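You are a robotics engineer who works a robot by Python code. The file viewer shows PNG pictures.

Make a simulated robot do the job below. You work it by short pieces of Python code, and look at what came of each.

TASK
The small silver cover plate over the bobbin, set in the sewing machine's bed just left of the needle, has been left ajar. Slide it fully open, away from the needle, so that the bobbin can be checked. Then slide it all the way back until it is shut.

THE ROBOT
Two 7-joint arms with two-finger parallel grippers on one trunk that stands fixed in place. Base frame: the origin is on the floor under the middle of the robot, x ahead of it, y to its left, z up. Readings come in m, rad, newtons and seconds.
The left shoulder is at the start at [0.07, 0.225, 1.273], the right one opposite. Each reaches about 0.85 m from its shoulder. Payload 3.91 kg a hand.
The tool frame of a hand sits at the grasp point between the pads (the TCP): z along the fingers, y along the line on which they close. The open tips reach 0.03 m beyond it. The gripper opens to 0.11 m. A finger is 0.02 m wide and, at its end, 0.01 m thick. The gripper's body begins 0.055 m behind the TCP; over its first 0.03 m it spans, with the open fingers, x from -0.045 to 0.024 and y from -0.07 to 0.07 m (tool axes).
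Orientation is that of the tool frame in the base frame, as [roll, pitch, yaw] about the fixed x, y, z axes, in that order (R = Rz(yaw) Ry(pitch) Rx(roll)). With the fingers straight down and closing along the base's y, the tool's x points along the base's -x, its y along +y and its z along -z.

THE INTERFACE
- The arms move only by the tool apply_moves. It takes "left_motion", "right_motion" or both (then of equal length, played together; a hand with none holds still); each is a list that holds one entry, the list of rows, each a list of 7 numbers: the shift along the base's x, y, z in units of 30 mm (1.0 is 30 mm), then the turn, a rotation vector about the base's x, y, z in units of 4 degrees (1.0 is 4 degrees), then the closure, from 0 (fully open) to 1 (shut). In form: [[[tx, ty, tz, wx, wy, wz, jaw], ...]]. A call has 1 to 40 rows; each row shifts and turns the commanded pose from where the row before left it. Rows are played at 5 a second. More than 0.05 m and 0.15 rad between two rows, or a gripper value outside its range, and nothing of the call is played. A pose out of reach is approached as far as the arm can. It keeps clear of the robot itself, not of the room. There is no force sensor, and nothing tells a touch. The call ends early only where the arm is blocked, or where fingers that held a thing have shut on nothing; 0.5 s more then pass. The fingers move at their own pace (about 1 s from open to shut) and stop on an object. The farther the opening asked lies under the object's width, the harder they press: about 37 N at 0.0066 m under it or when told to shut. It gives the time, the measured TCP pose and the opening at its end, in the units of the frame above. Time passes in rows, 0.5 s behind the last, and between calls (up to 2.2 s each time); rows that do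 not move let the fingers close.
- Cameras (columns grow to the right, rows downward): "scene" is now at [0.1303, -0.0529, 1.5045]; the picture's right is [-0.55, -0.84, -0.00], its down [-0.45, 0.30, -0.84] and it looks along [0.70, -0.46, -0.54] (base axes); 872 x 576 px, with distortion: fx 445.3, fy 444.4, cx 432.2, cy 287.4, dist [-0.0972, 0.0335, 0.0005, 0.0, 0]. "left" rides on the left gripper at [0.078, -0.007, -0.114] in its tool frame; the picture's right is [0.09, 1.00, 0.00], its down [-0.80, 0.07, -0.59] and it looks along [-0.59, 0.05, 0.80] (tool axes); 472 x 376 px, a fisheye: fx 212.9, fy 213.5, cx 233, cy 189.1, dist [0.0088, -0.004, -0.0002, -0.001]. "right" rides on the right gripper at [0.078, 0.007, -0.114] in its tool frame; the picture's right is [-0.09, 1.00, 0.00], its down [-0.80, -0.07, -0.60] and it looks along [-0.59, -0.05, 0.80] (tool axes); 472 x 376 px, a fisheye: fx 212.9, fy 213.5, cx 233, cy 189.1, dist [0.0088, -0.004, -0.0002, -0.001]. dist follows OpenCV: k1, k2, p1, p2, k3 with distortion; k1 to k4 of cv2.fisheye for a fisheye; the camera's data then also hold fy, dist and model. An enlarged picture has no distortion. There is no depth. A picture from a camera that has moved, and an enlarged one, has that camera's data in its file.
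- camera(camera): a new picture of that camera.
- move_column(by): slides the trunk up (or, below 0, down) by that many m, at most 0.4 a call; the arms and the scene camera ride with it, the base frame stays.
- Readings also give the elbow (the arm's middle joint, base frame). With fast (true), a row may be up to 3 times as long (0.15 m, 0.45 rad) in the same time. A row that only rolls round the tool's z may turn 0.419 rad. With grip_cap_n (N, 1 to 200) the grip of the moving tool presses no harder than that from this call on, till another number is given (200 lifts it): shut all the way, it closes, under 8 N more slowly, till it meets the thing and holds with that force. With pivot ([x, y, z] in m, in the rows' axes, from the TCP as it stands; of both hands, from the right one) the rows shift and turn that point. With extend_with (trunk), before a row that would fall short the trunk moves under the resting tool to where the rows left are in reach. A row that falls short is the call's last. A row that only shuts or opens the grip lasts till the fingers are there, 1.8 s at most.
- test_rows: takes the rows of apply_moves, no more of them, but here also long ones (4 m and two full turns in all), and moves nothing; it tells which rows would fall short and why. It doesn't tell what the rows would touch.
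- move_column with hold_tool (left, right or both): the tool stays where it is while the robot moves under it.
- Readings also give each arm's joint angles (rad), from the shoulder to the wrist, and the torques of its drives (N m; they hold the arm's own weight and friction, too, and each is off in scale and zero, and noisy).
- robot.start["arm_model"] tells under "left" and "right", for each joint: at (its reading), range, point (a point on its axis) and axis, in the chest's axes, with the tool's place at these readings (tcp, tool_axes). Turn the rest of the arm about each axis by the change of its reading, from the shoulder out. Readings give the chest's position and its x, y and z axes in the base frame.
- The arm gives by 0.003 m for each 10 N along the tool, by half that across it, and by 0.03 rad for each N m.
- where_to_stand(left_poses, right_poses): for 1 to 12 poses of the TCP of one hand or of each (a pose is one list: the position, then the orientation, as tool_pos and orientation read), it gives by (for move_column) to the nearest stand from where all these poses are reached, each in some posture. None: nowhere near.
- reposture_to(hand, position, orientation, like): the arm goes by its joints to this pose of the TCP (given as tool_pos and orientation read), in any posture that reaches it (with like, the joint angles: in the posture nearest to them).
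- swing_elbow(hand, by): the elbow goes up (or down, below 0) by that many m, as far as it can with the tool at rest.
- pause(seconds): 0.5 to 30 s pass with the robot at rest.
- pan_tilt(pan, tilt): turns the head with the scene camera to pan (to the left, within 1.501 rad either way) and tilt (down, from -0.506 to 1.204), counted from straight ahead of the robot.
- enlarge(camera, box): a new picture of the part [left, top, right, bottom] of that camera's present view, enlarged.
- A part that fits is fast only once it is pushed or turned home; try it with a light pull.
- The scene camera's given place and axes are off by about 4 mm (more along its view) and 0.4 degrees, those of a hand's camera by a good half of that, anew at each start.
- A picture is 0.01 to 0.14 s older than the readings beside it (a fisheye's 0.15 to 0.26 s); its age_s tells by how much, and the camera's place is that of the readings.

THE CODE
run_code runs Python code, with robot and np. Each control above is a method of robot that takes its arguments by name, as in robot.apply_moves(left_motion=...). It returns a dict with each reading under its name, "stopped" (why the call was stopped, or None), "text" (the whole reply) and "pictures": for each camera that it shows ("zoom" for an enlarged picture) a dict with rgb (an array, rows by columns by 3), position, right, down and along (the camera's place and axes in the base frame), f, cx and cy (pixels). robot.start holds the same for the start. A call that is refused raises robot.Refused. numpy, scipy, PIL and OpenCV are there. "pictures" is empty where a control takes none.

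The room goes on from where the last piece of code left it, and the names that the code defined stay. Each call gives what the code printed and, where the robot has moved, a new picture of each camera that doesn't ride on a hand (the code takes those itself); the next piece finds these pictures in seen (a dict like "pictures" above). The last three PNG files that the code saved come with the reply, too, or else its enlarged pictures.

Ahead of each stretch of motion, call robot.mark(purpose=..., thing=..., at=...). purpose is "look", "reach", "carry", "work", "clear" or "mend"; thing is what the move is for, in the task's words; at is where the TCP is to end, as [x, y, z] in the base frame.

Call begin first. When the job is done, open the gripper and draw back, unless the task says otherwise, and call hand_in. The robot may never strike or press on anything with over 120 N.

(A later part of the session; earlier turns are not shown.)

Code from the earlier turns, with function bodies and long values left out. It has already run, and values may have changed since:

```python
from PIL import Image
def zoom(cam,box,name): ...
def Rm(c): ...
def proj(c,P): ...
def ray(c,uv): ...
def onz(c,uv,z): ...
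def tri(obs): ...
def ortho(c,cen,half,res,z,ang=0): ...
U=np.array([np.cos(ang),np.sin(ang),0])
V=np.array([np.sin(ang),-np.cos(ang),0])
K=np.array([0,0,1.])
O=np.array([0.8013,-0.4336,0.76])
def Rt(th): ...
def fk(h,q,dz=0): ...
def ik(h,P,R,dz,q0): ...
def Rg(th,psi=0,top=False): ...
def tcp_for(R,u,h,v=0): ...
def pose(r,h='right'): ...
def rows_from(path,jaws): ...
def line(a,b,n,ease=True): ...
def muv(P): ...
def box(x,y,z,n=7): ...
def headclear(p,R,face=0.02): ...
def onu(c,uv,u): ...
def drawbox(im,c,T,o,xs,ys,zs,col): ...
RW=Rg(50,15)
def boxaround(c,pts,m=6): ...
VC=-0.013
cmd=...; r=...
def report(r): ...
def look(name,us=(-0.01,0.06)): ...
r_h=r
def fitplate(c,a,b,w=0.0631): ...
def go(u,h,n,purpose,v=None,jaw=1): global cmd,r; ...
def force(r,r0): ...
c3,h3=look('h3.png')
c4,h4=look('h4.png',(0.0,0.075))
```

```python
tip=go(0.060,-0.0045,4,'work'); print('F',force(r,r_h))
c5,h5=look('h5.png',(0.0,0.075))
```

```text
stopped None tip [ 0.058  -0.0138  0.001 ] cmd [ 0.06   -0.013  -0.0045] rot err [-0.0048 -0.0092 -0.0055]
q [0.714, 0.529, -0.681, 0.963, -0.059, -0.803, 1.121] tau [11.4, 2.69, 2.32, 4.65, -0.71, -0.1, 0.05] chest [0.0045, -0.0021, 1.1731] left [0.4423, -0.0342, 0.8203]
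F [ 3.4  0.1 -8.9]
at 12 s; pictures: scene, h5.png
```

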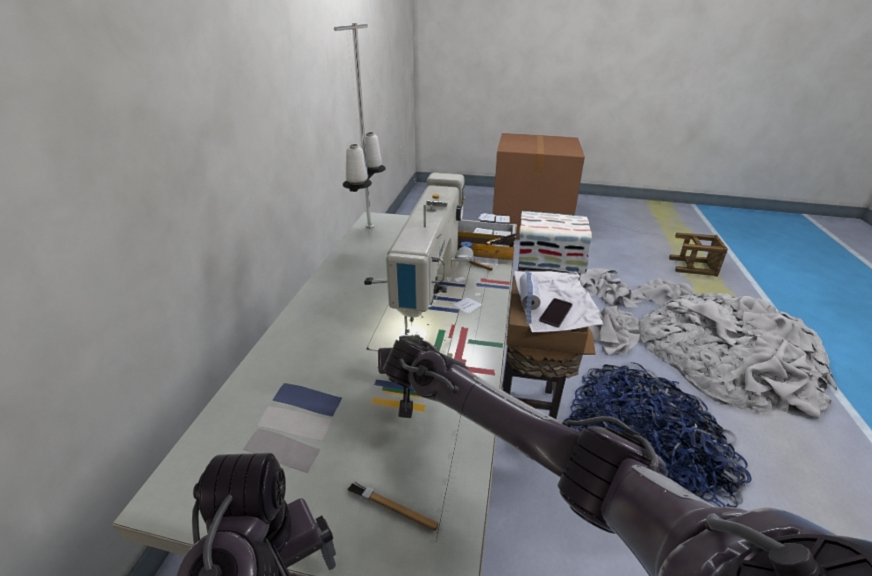

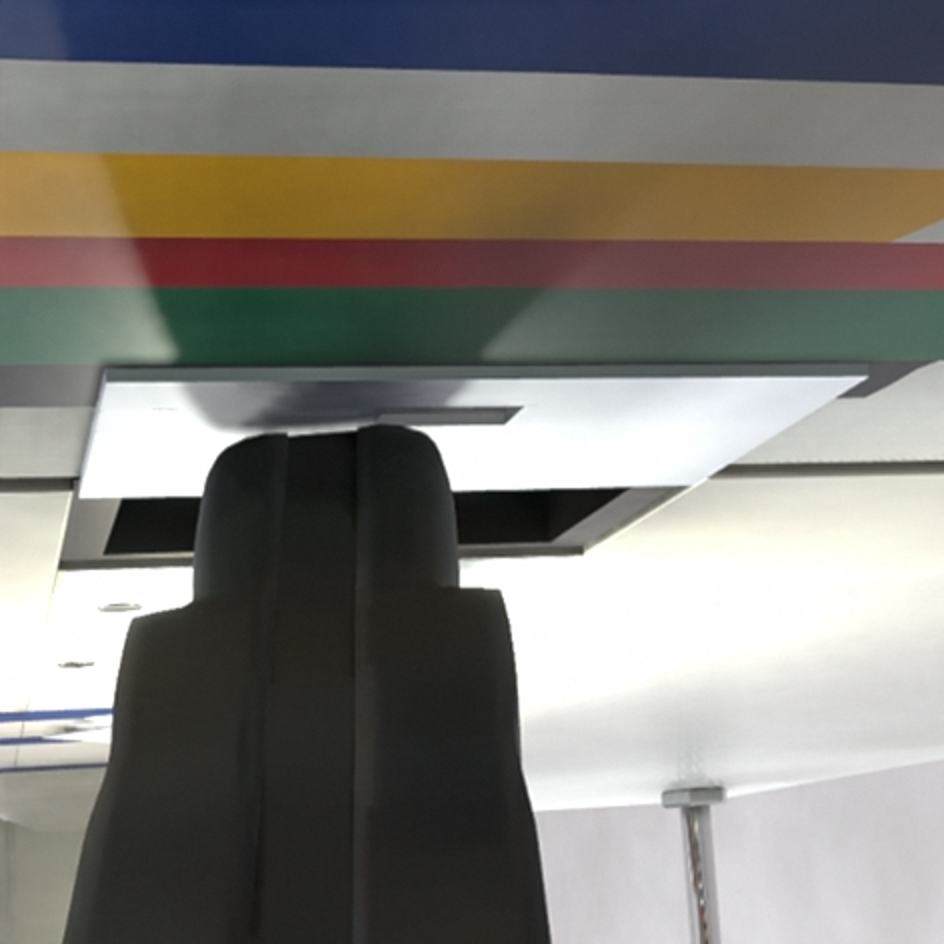

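```python
print('near',fitplate(h5,(104,381),(868,376)))
for nm,c,d in (('h3',h3,dict(near=(101,422),far=(78,543),np=(70,573),bed=(84,468))),('h4',h4,dict(near=(104,389),far=(79,512),np=(60,588),bed=(73,504))),('h5',h5,dict(near=(104,381),far=(78,498),np=(58,570),bed=(73,490)))):
    print(nm,{k:muv(onz(c,np.array(v)/2-.25,0.7598))[0].round(4) for k,v in d.items()})
Image.fromarray(np.hstack([ortho(c,O+U*0.04,0.055,0.00025,0.7598,np.radians(-44.6)) for c in (h3,h4,h5)])).save('o3.png')
zs5=zoom('scene',[365,300,455,370],'zs5.png')
```

```text
near (0.7591229717699701, array([ 0.0729, -0.0353, -0.0009]), array([ 0.0723,  0.0277, -0.0009]))
h3 {'near': np.float64(0.0492), 'far': np.float64(0.0105), 'np': np.float64(-0.0029), 'bed': np.float64(0.0368)}
h4 {'near': np.float64(0.0721), 'far': np.float64(0.0339), 'np': np.float64(-0.0028), 'bed': np.float64(0.0371)}
h5 {'near': np.float64(0.0752), 'far': np.float64(0.0378), 'np': np.float64(0.0029), 'bed': np.float64(0.0411)}
at 12 s; pictures: o3.png, zs5.png
```

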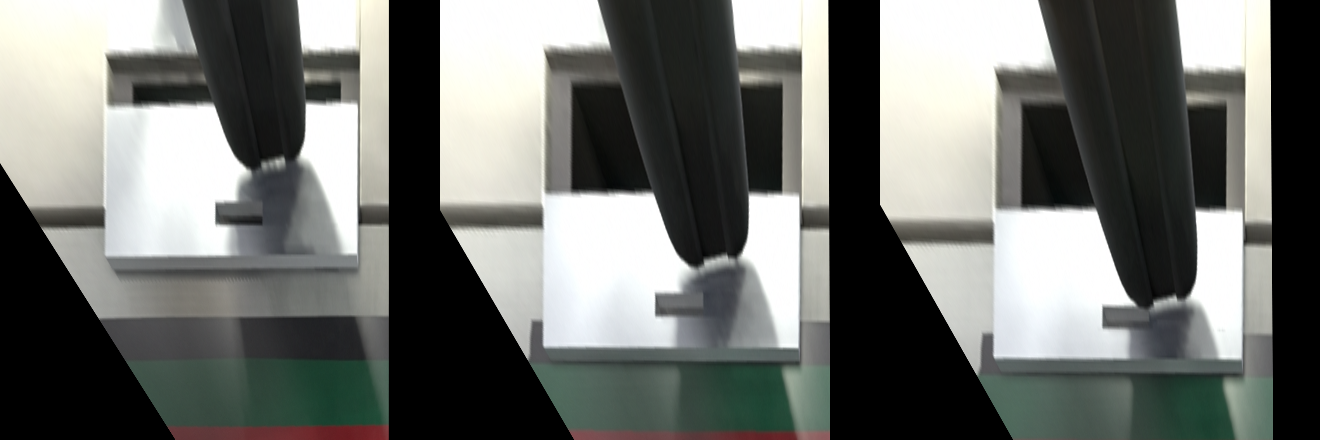

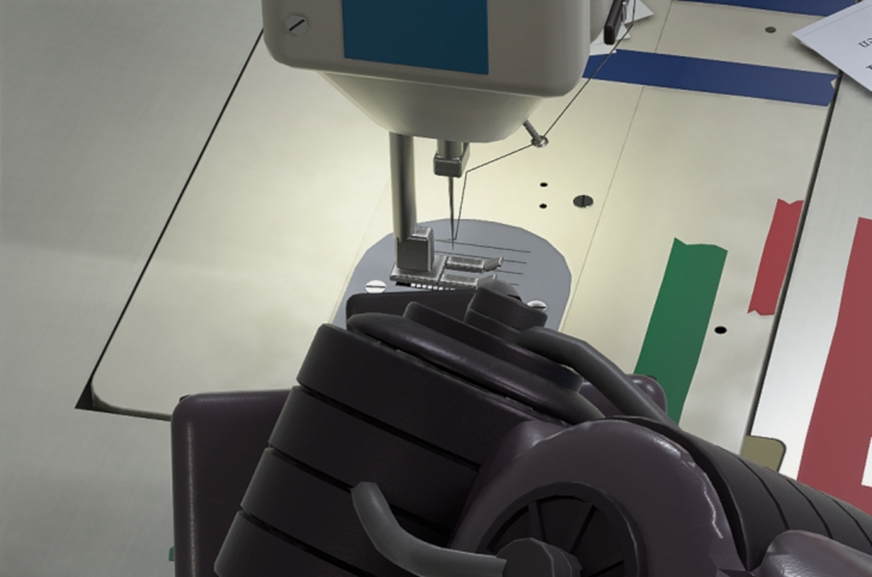

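```python
def gopath(wps,purpose,jaws=None):
    global cmd,r
    path=[cmd]+[(tcp_for(RW,u,h,VC),RW) for u,h in wps]
    robot.mark(purpose=purpose,thing='bobbin cover plate',at=[float(x) for x in path[-1][0]])
    r=robot.apply_moves(right_motion=[rows_from(path,jaws or [1]*40)]); cmd=path[-1]
    return report(r)
tip=gopath([(0.0605,-0.0075),(0.062,-0.0085),(0.0645,-0.0085),(0.066,-0.0085)],'work'); print('F',force(r,r_h))
c6,h6=look('h6.png',(0.0,0.075))
Image.fromarray(np.hstack([ortho(c,O+U*0.04,0.055,0.00025,0.7598,np.radians(-44.6)) for c in (h4,h5,h6)])).save('o3.png')
```

```text
stopped None tip [ 0.0634 -0.0121  0.0014] cmd [ 0.066  -0.013  -0.0085] rot err [-0.007  -0.0218 -0.0041]
q [0.7, 0.532, -0.688, 0.983, -0.038, -0.808, 1.122] tau [6.42, 0.67, 0.15, 2.68, -1.96, -0.49, 0.07] chest [0.002, -0.0014, 1.1724] left [0.4423, -0.034, 0.8205]
F [  3.9   1.1 -16.4]
at 13 s; pictures: scene, h6.png, o3.png
```

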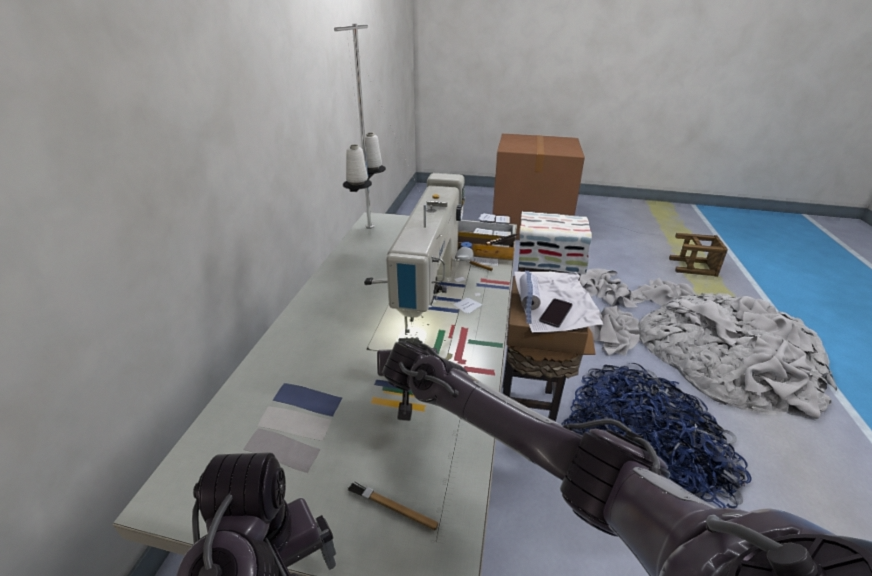

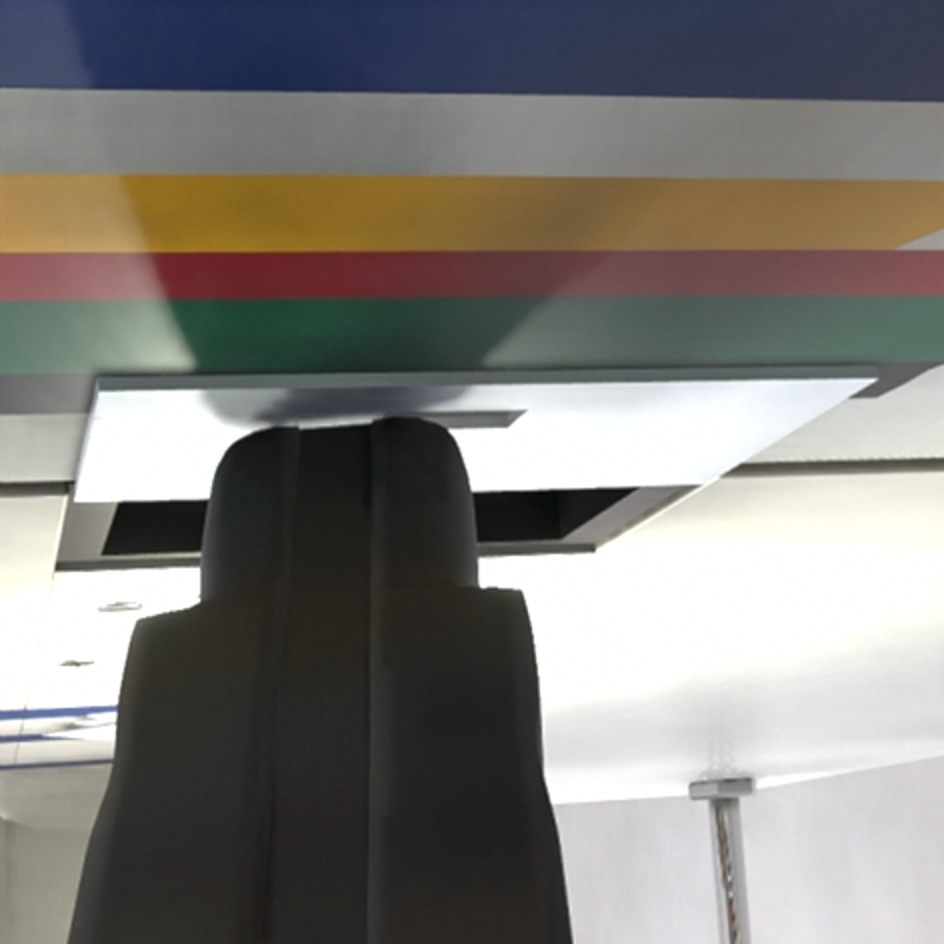

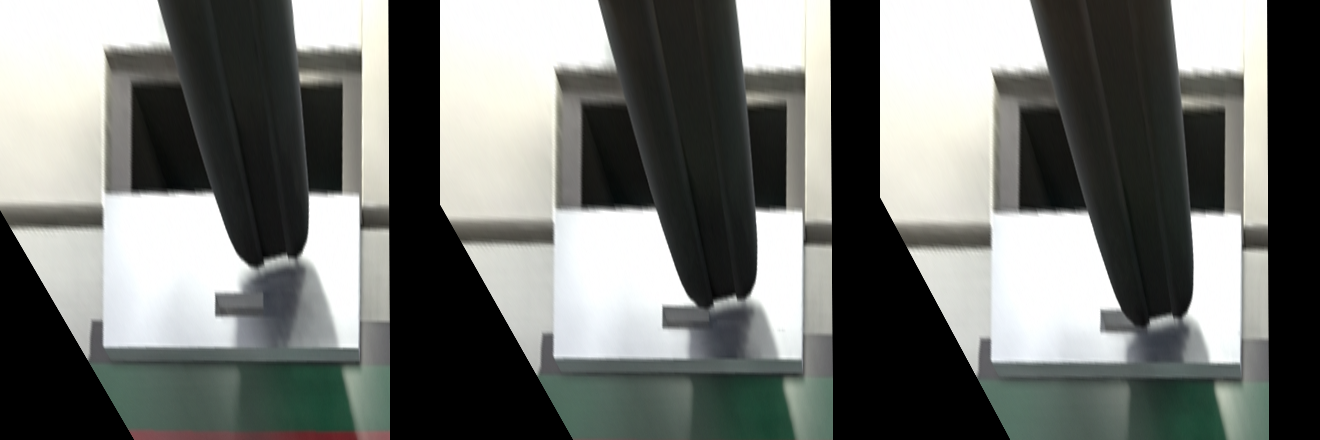

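```python
tip=go(0.021,-0.0065,10,'work'); print('F',force(r,r_h))
c7,h7=look('h7.png',(-0.015,0.05))
Image.fromarray(np.hstack([ortho(c,O+U*0.03,0.055,0.00025,0.7598,np.radians(-44.6)) for c in (h3,h7)])).save('o3.png')
```

```text
stopped None tip [ 0.0234 -0.011   0.0014] cmd [ 0.021  -0.013  -0.0065] rot err [-0.0005 -0.0093  0.0001]
q [0.841, 0.452, -0.675, 0.695, -0.084, -0.674, 1.066] tau [11.92, 4.32, 2.07, 2.31, -0.25, -0.16, 0.02] chest [0.0015, 0.0001, 1.1729] left [0.4406, -0.0333, 0.8198]
F [ -5.1   2.1 -13.7]
at 16 s; pictures: scene, h7.png, o3.png
```

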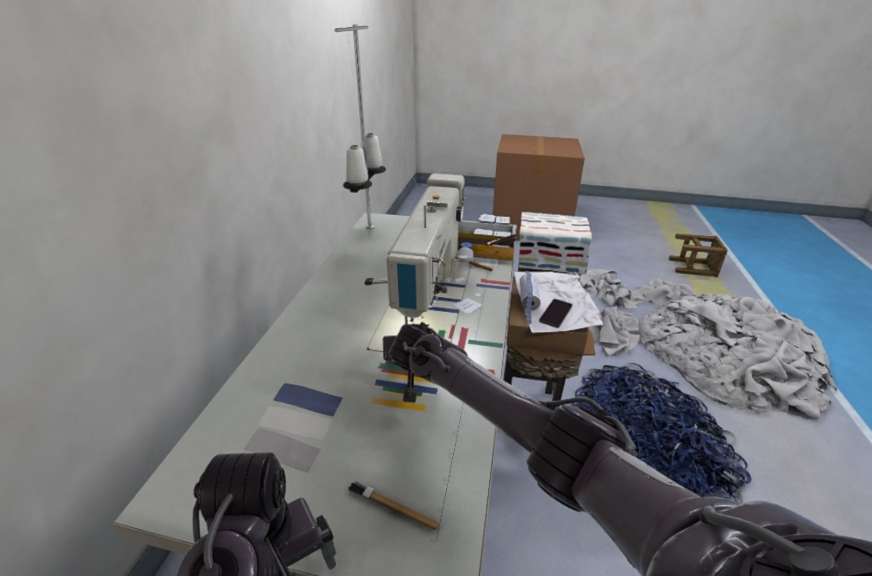

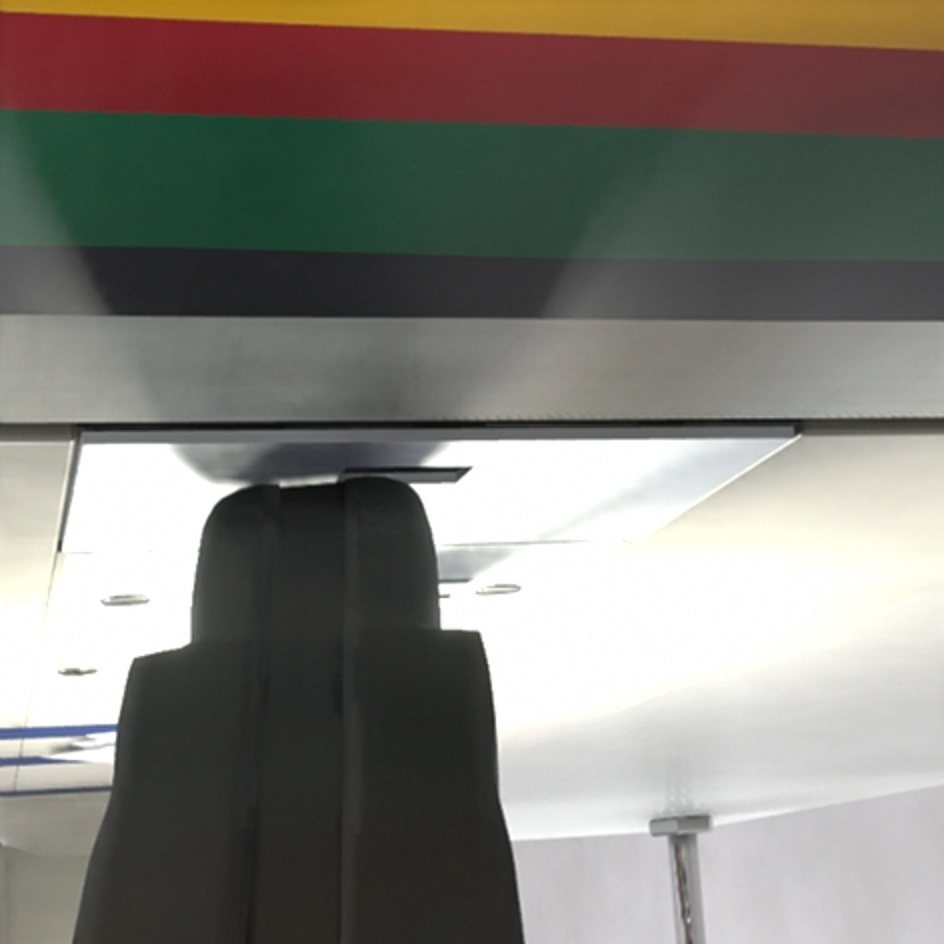

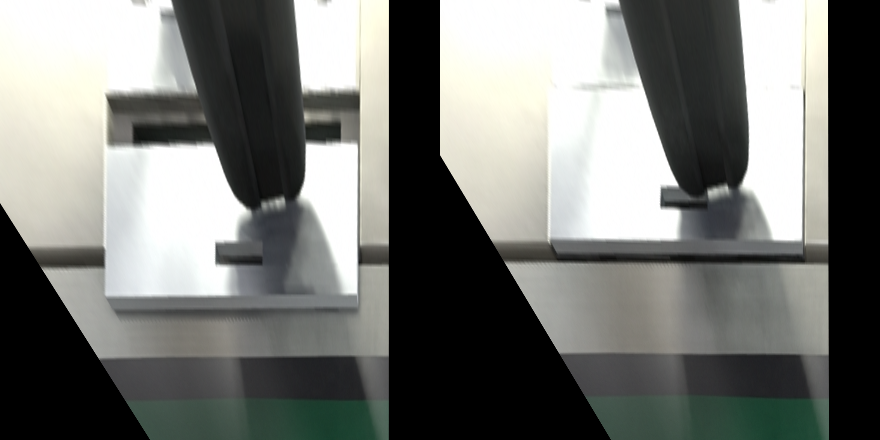

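```python
wps=[(0.021,-0.001,VC),(0.021,0.006,VC),(0.026,0.015,VC-0.001),(0.040,0.027,VC-0.008),(0.060,0.042,VC-0.025),(0.082,0.058,VC-0.050),(0.102,0.073,VC-0.078),(0.118,0.085,VC-0.103),(0.127,0.092,VC-0.118),(0.130,0.094,VC-0.123)]
path=[cmd]+[(tcp_for(RW,*w),RW) for w in wps]
print([round(headclear(*p,face=0.014)[0],3) for p in path])
rows=rows_from(path,[1,1,1,0.85,0.6,0.35,0.1,0,0,0])
t=robot.test_rows(right_motion=[rows]); print(t['text'])
if 'fall short' not in t['text']:
    robot.mark(purpose='clear',thing='bobbin cover plate',at=[float(x) for x in path[-1][0]])
    r=robot.apply_moves(right_motion=[rows]); cmd=path[-1]; report(r); print(r['right_finger_gap'])
    zf=zoom('scene',[380,325,438,368],'zf.png')
    c8,h8=look('h8.png',(-0.02,0.05))
```

```text
[np.float64(0.03), np.float64(0.03), np.float64(0.03), np.float64(0.035), np.float64(0.039), np.float64(0.043), np.float64(0.059), np.float64(0.084), np.float64(0.106), np.float64(0.119), np.float64(0.123)]
every row is in reach
stopped None tip [ 0.1296 -0.1385  0.0931] cmd [ 0.13  -0.136  0.094] rot err [0.001  0.0025 0.0056]
q [0.195, 0.874, -0.176, 1.749, -0.506, -1.047, 1.429] tau [12.11, 9.63, 7.07, 5.33, 1.11, 0.1, 0.02] chest [0.0025, -0.0022, 1.1733] left [0.4423, -0.0334, 0.8182]
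0.1101
at 18 s; pictures: scene, zf.png, h8.png
```

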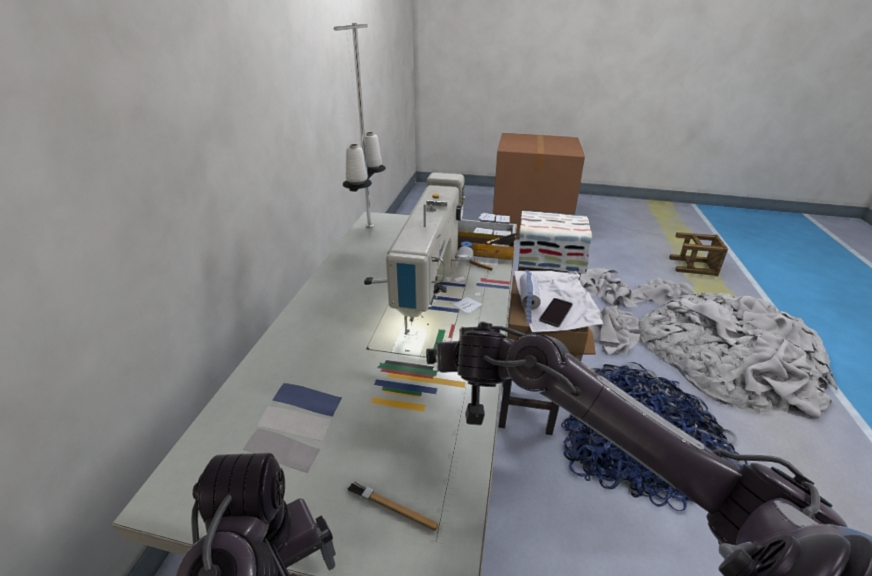

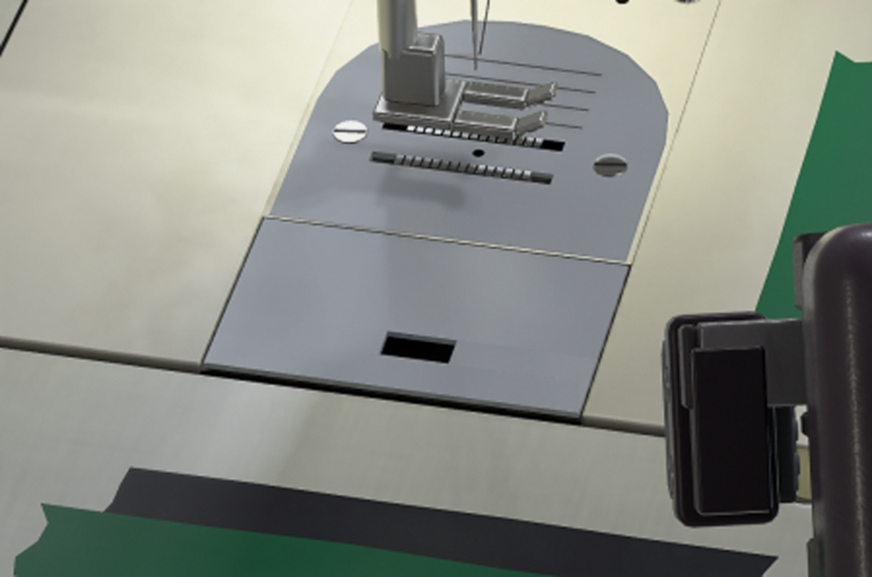

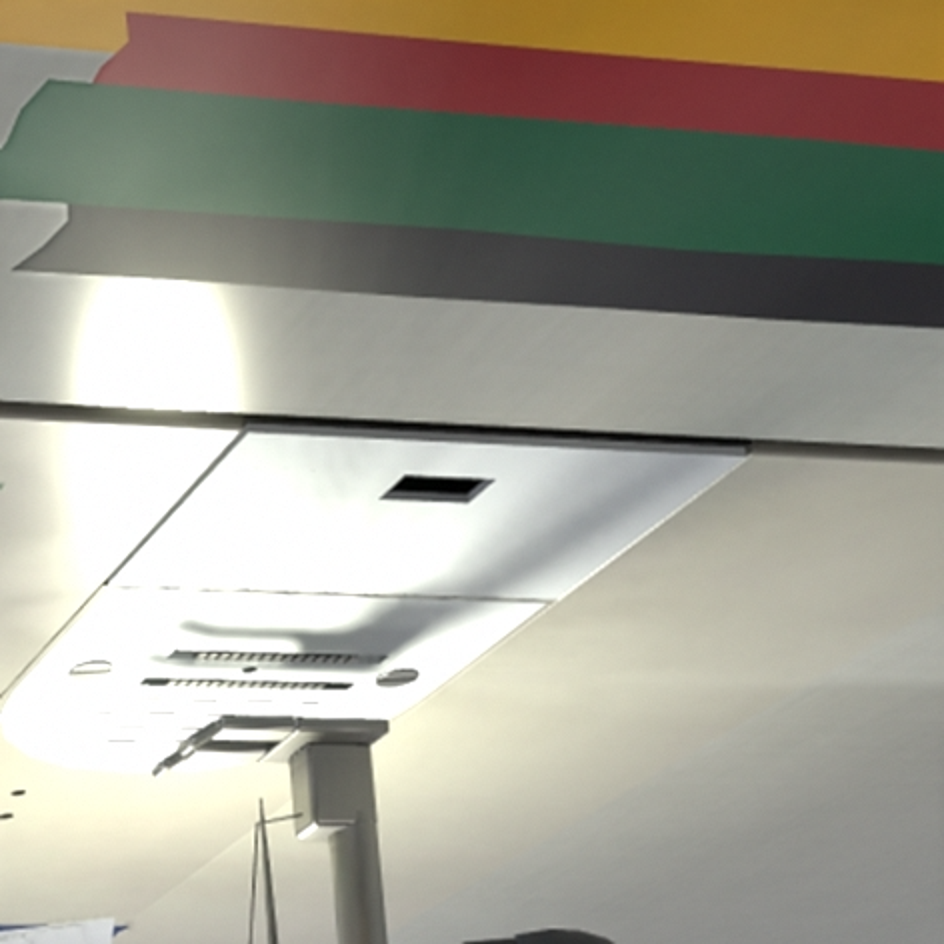

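Request:
hand_in()

```text
Handed in.
```

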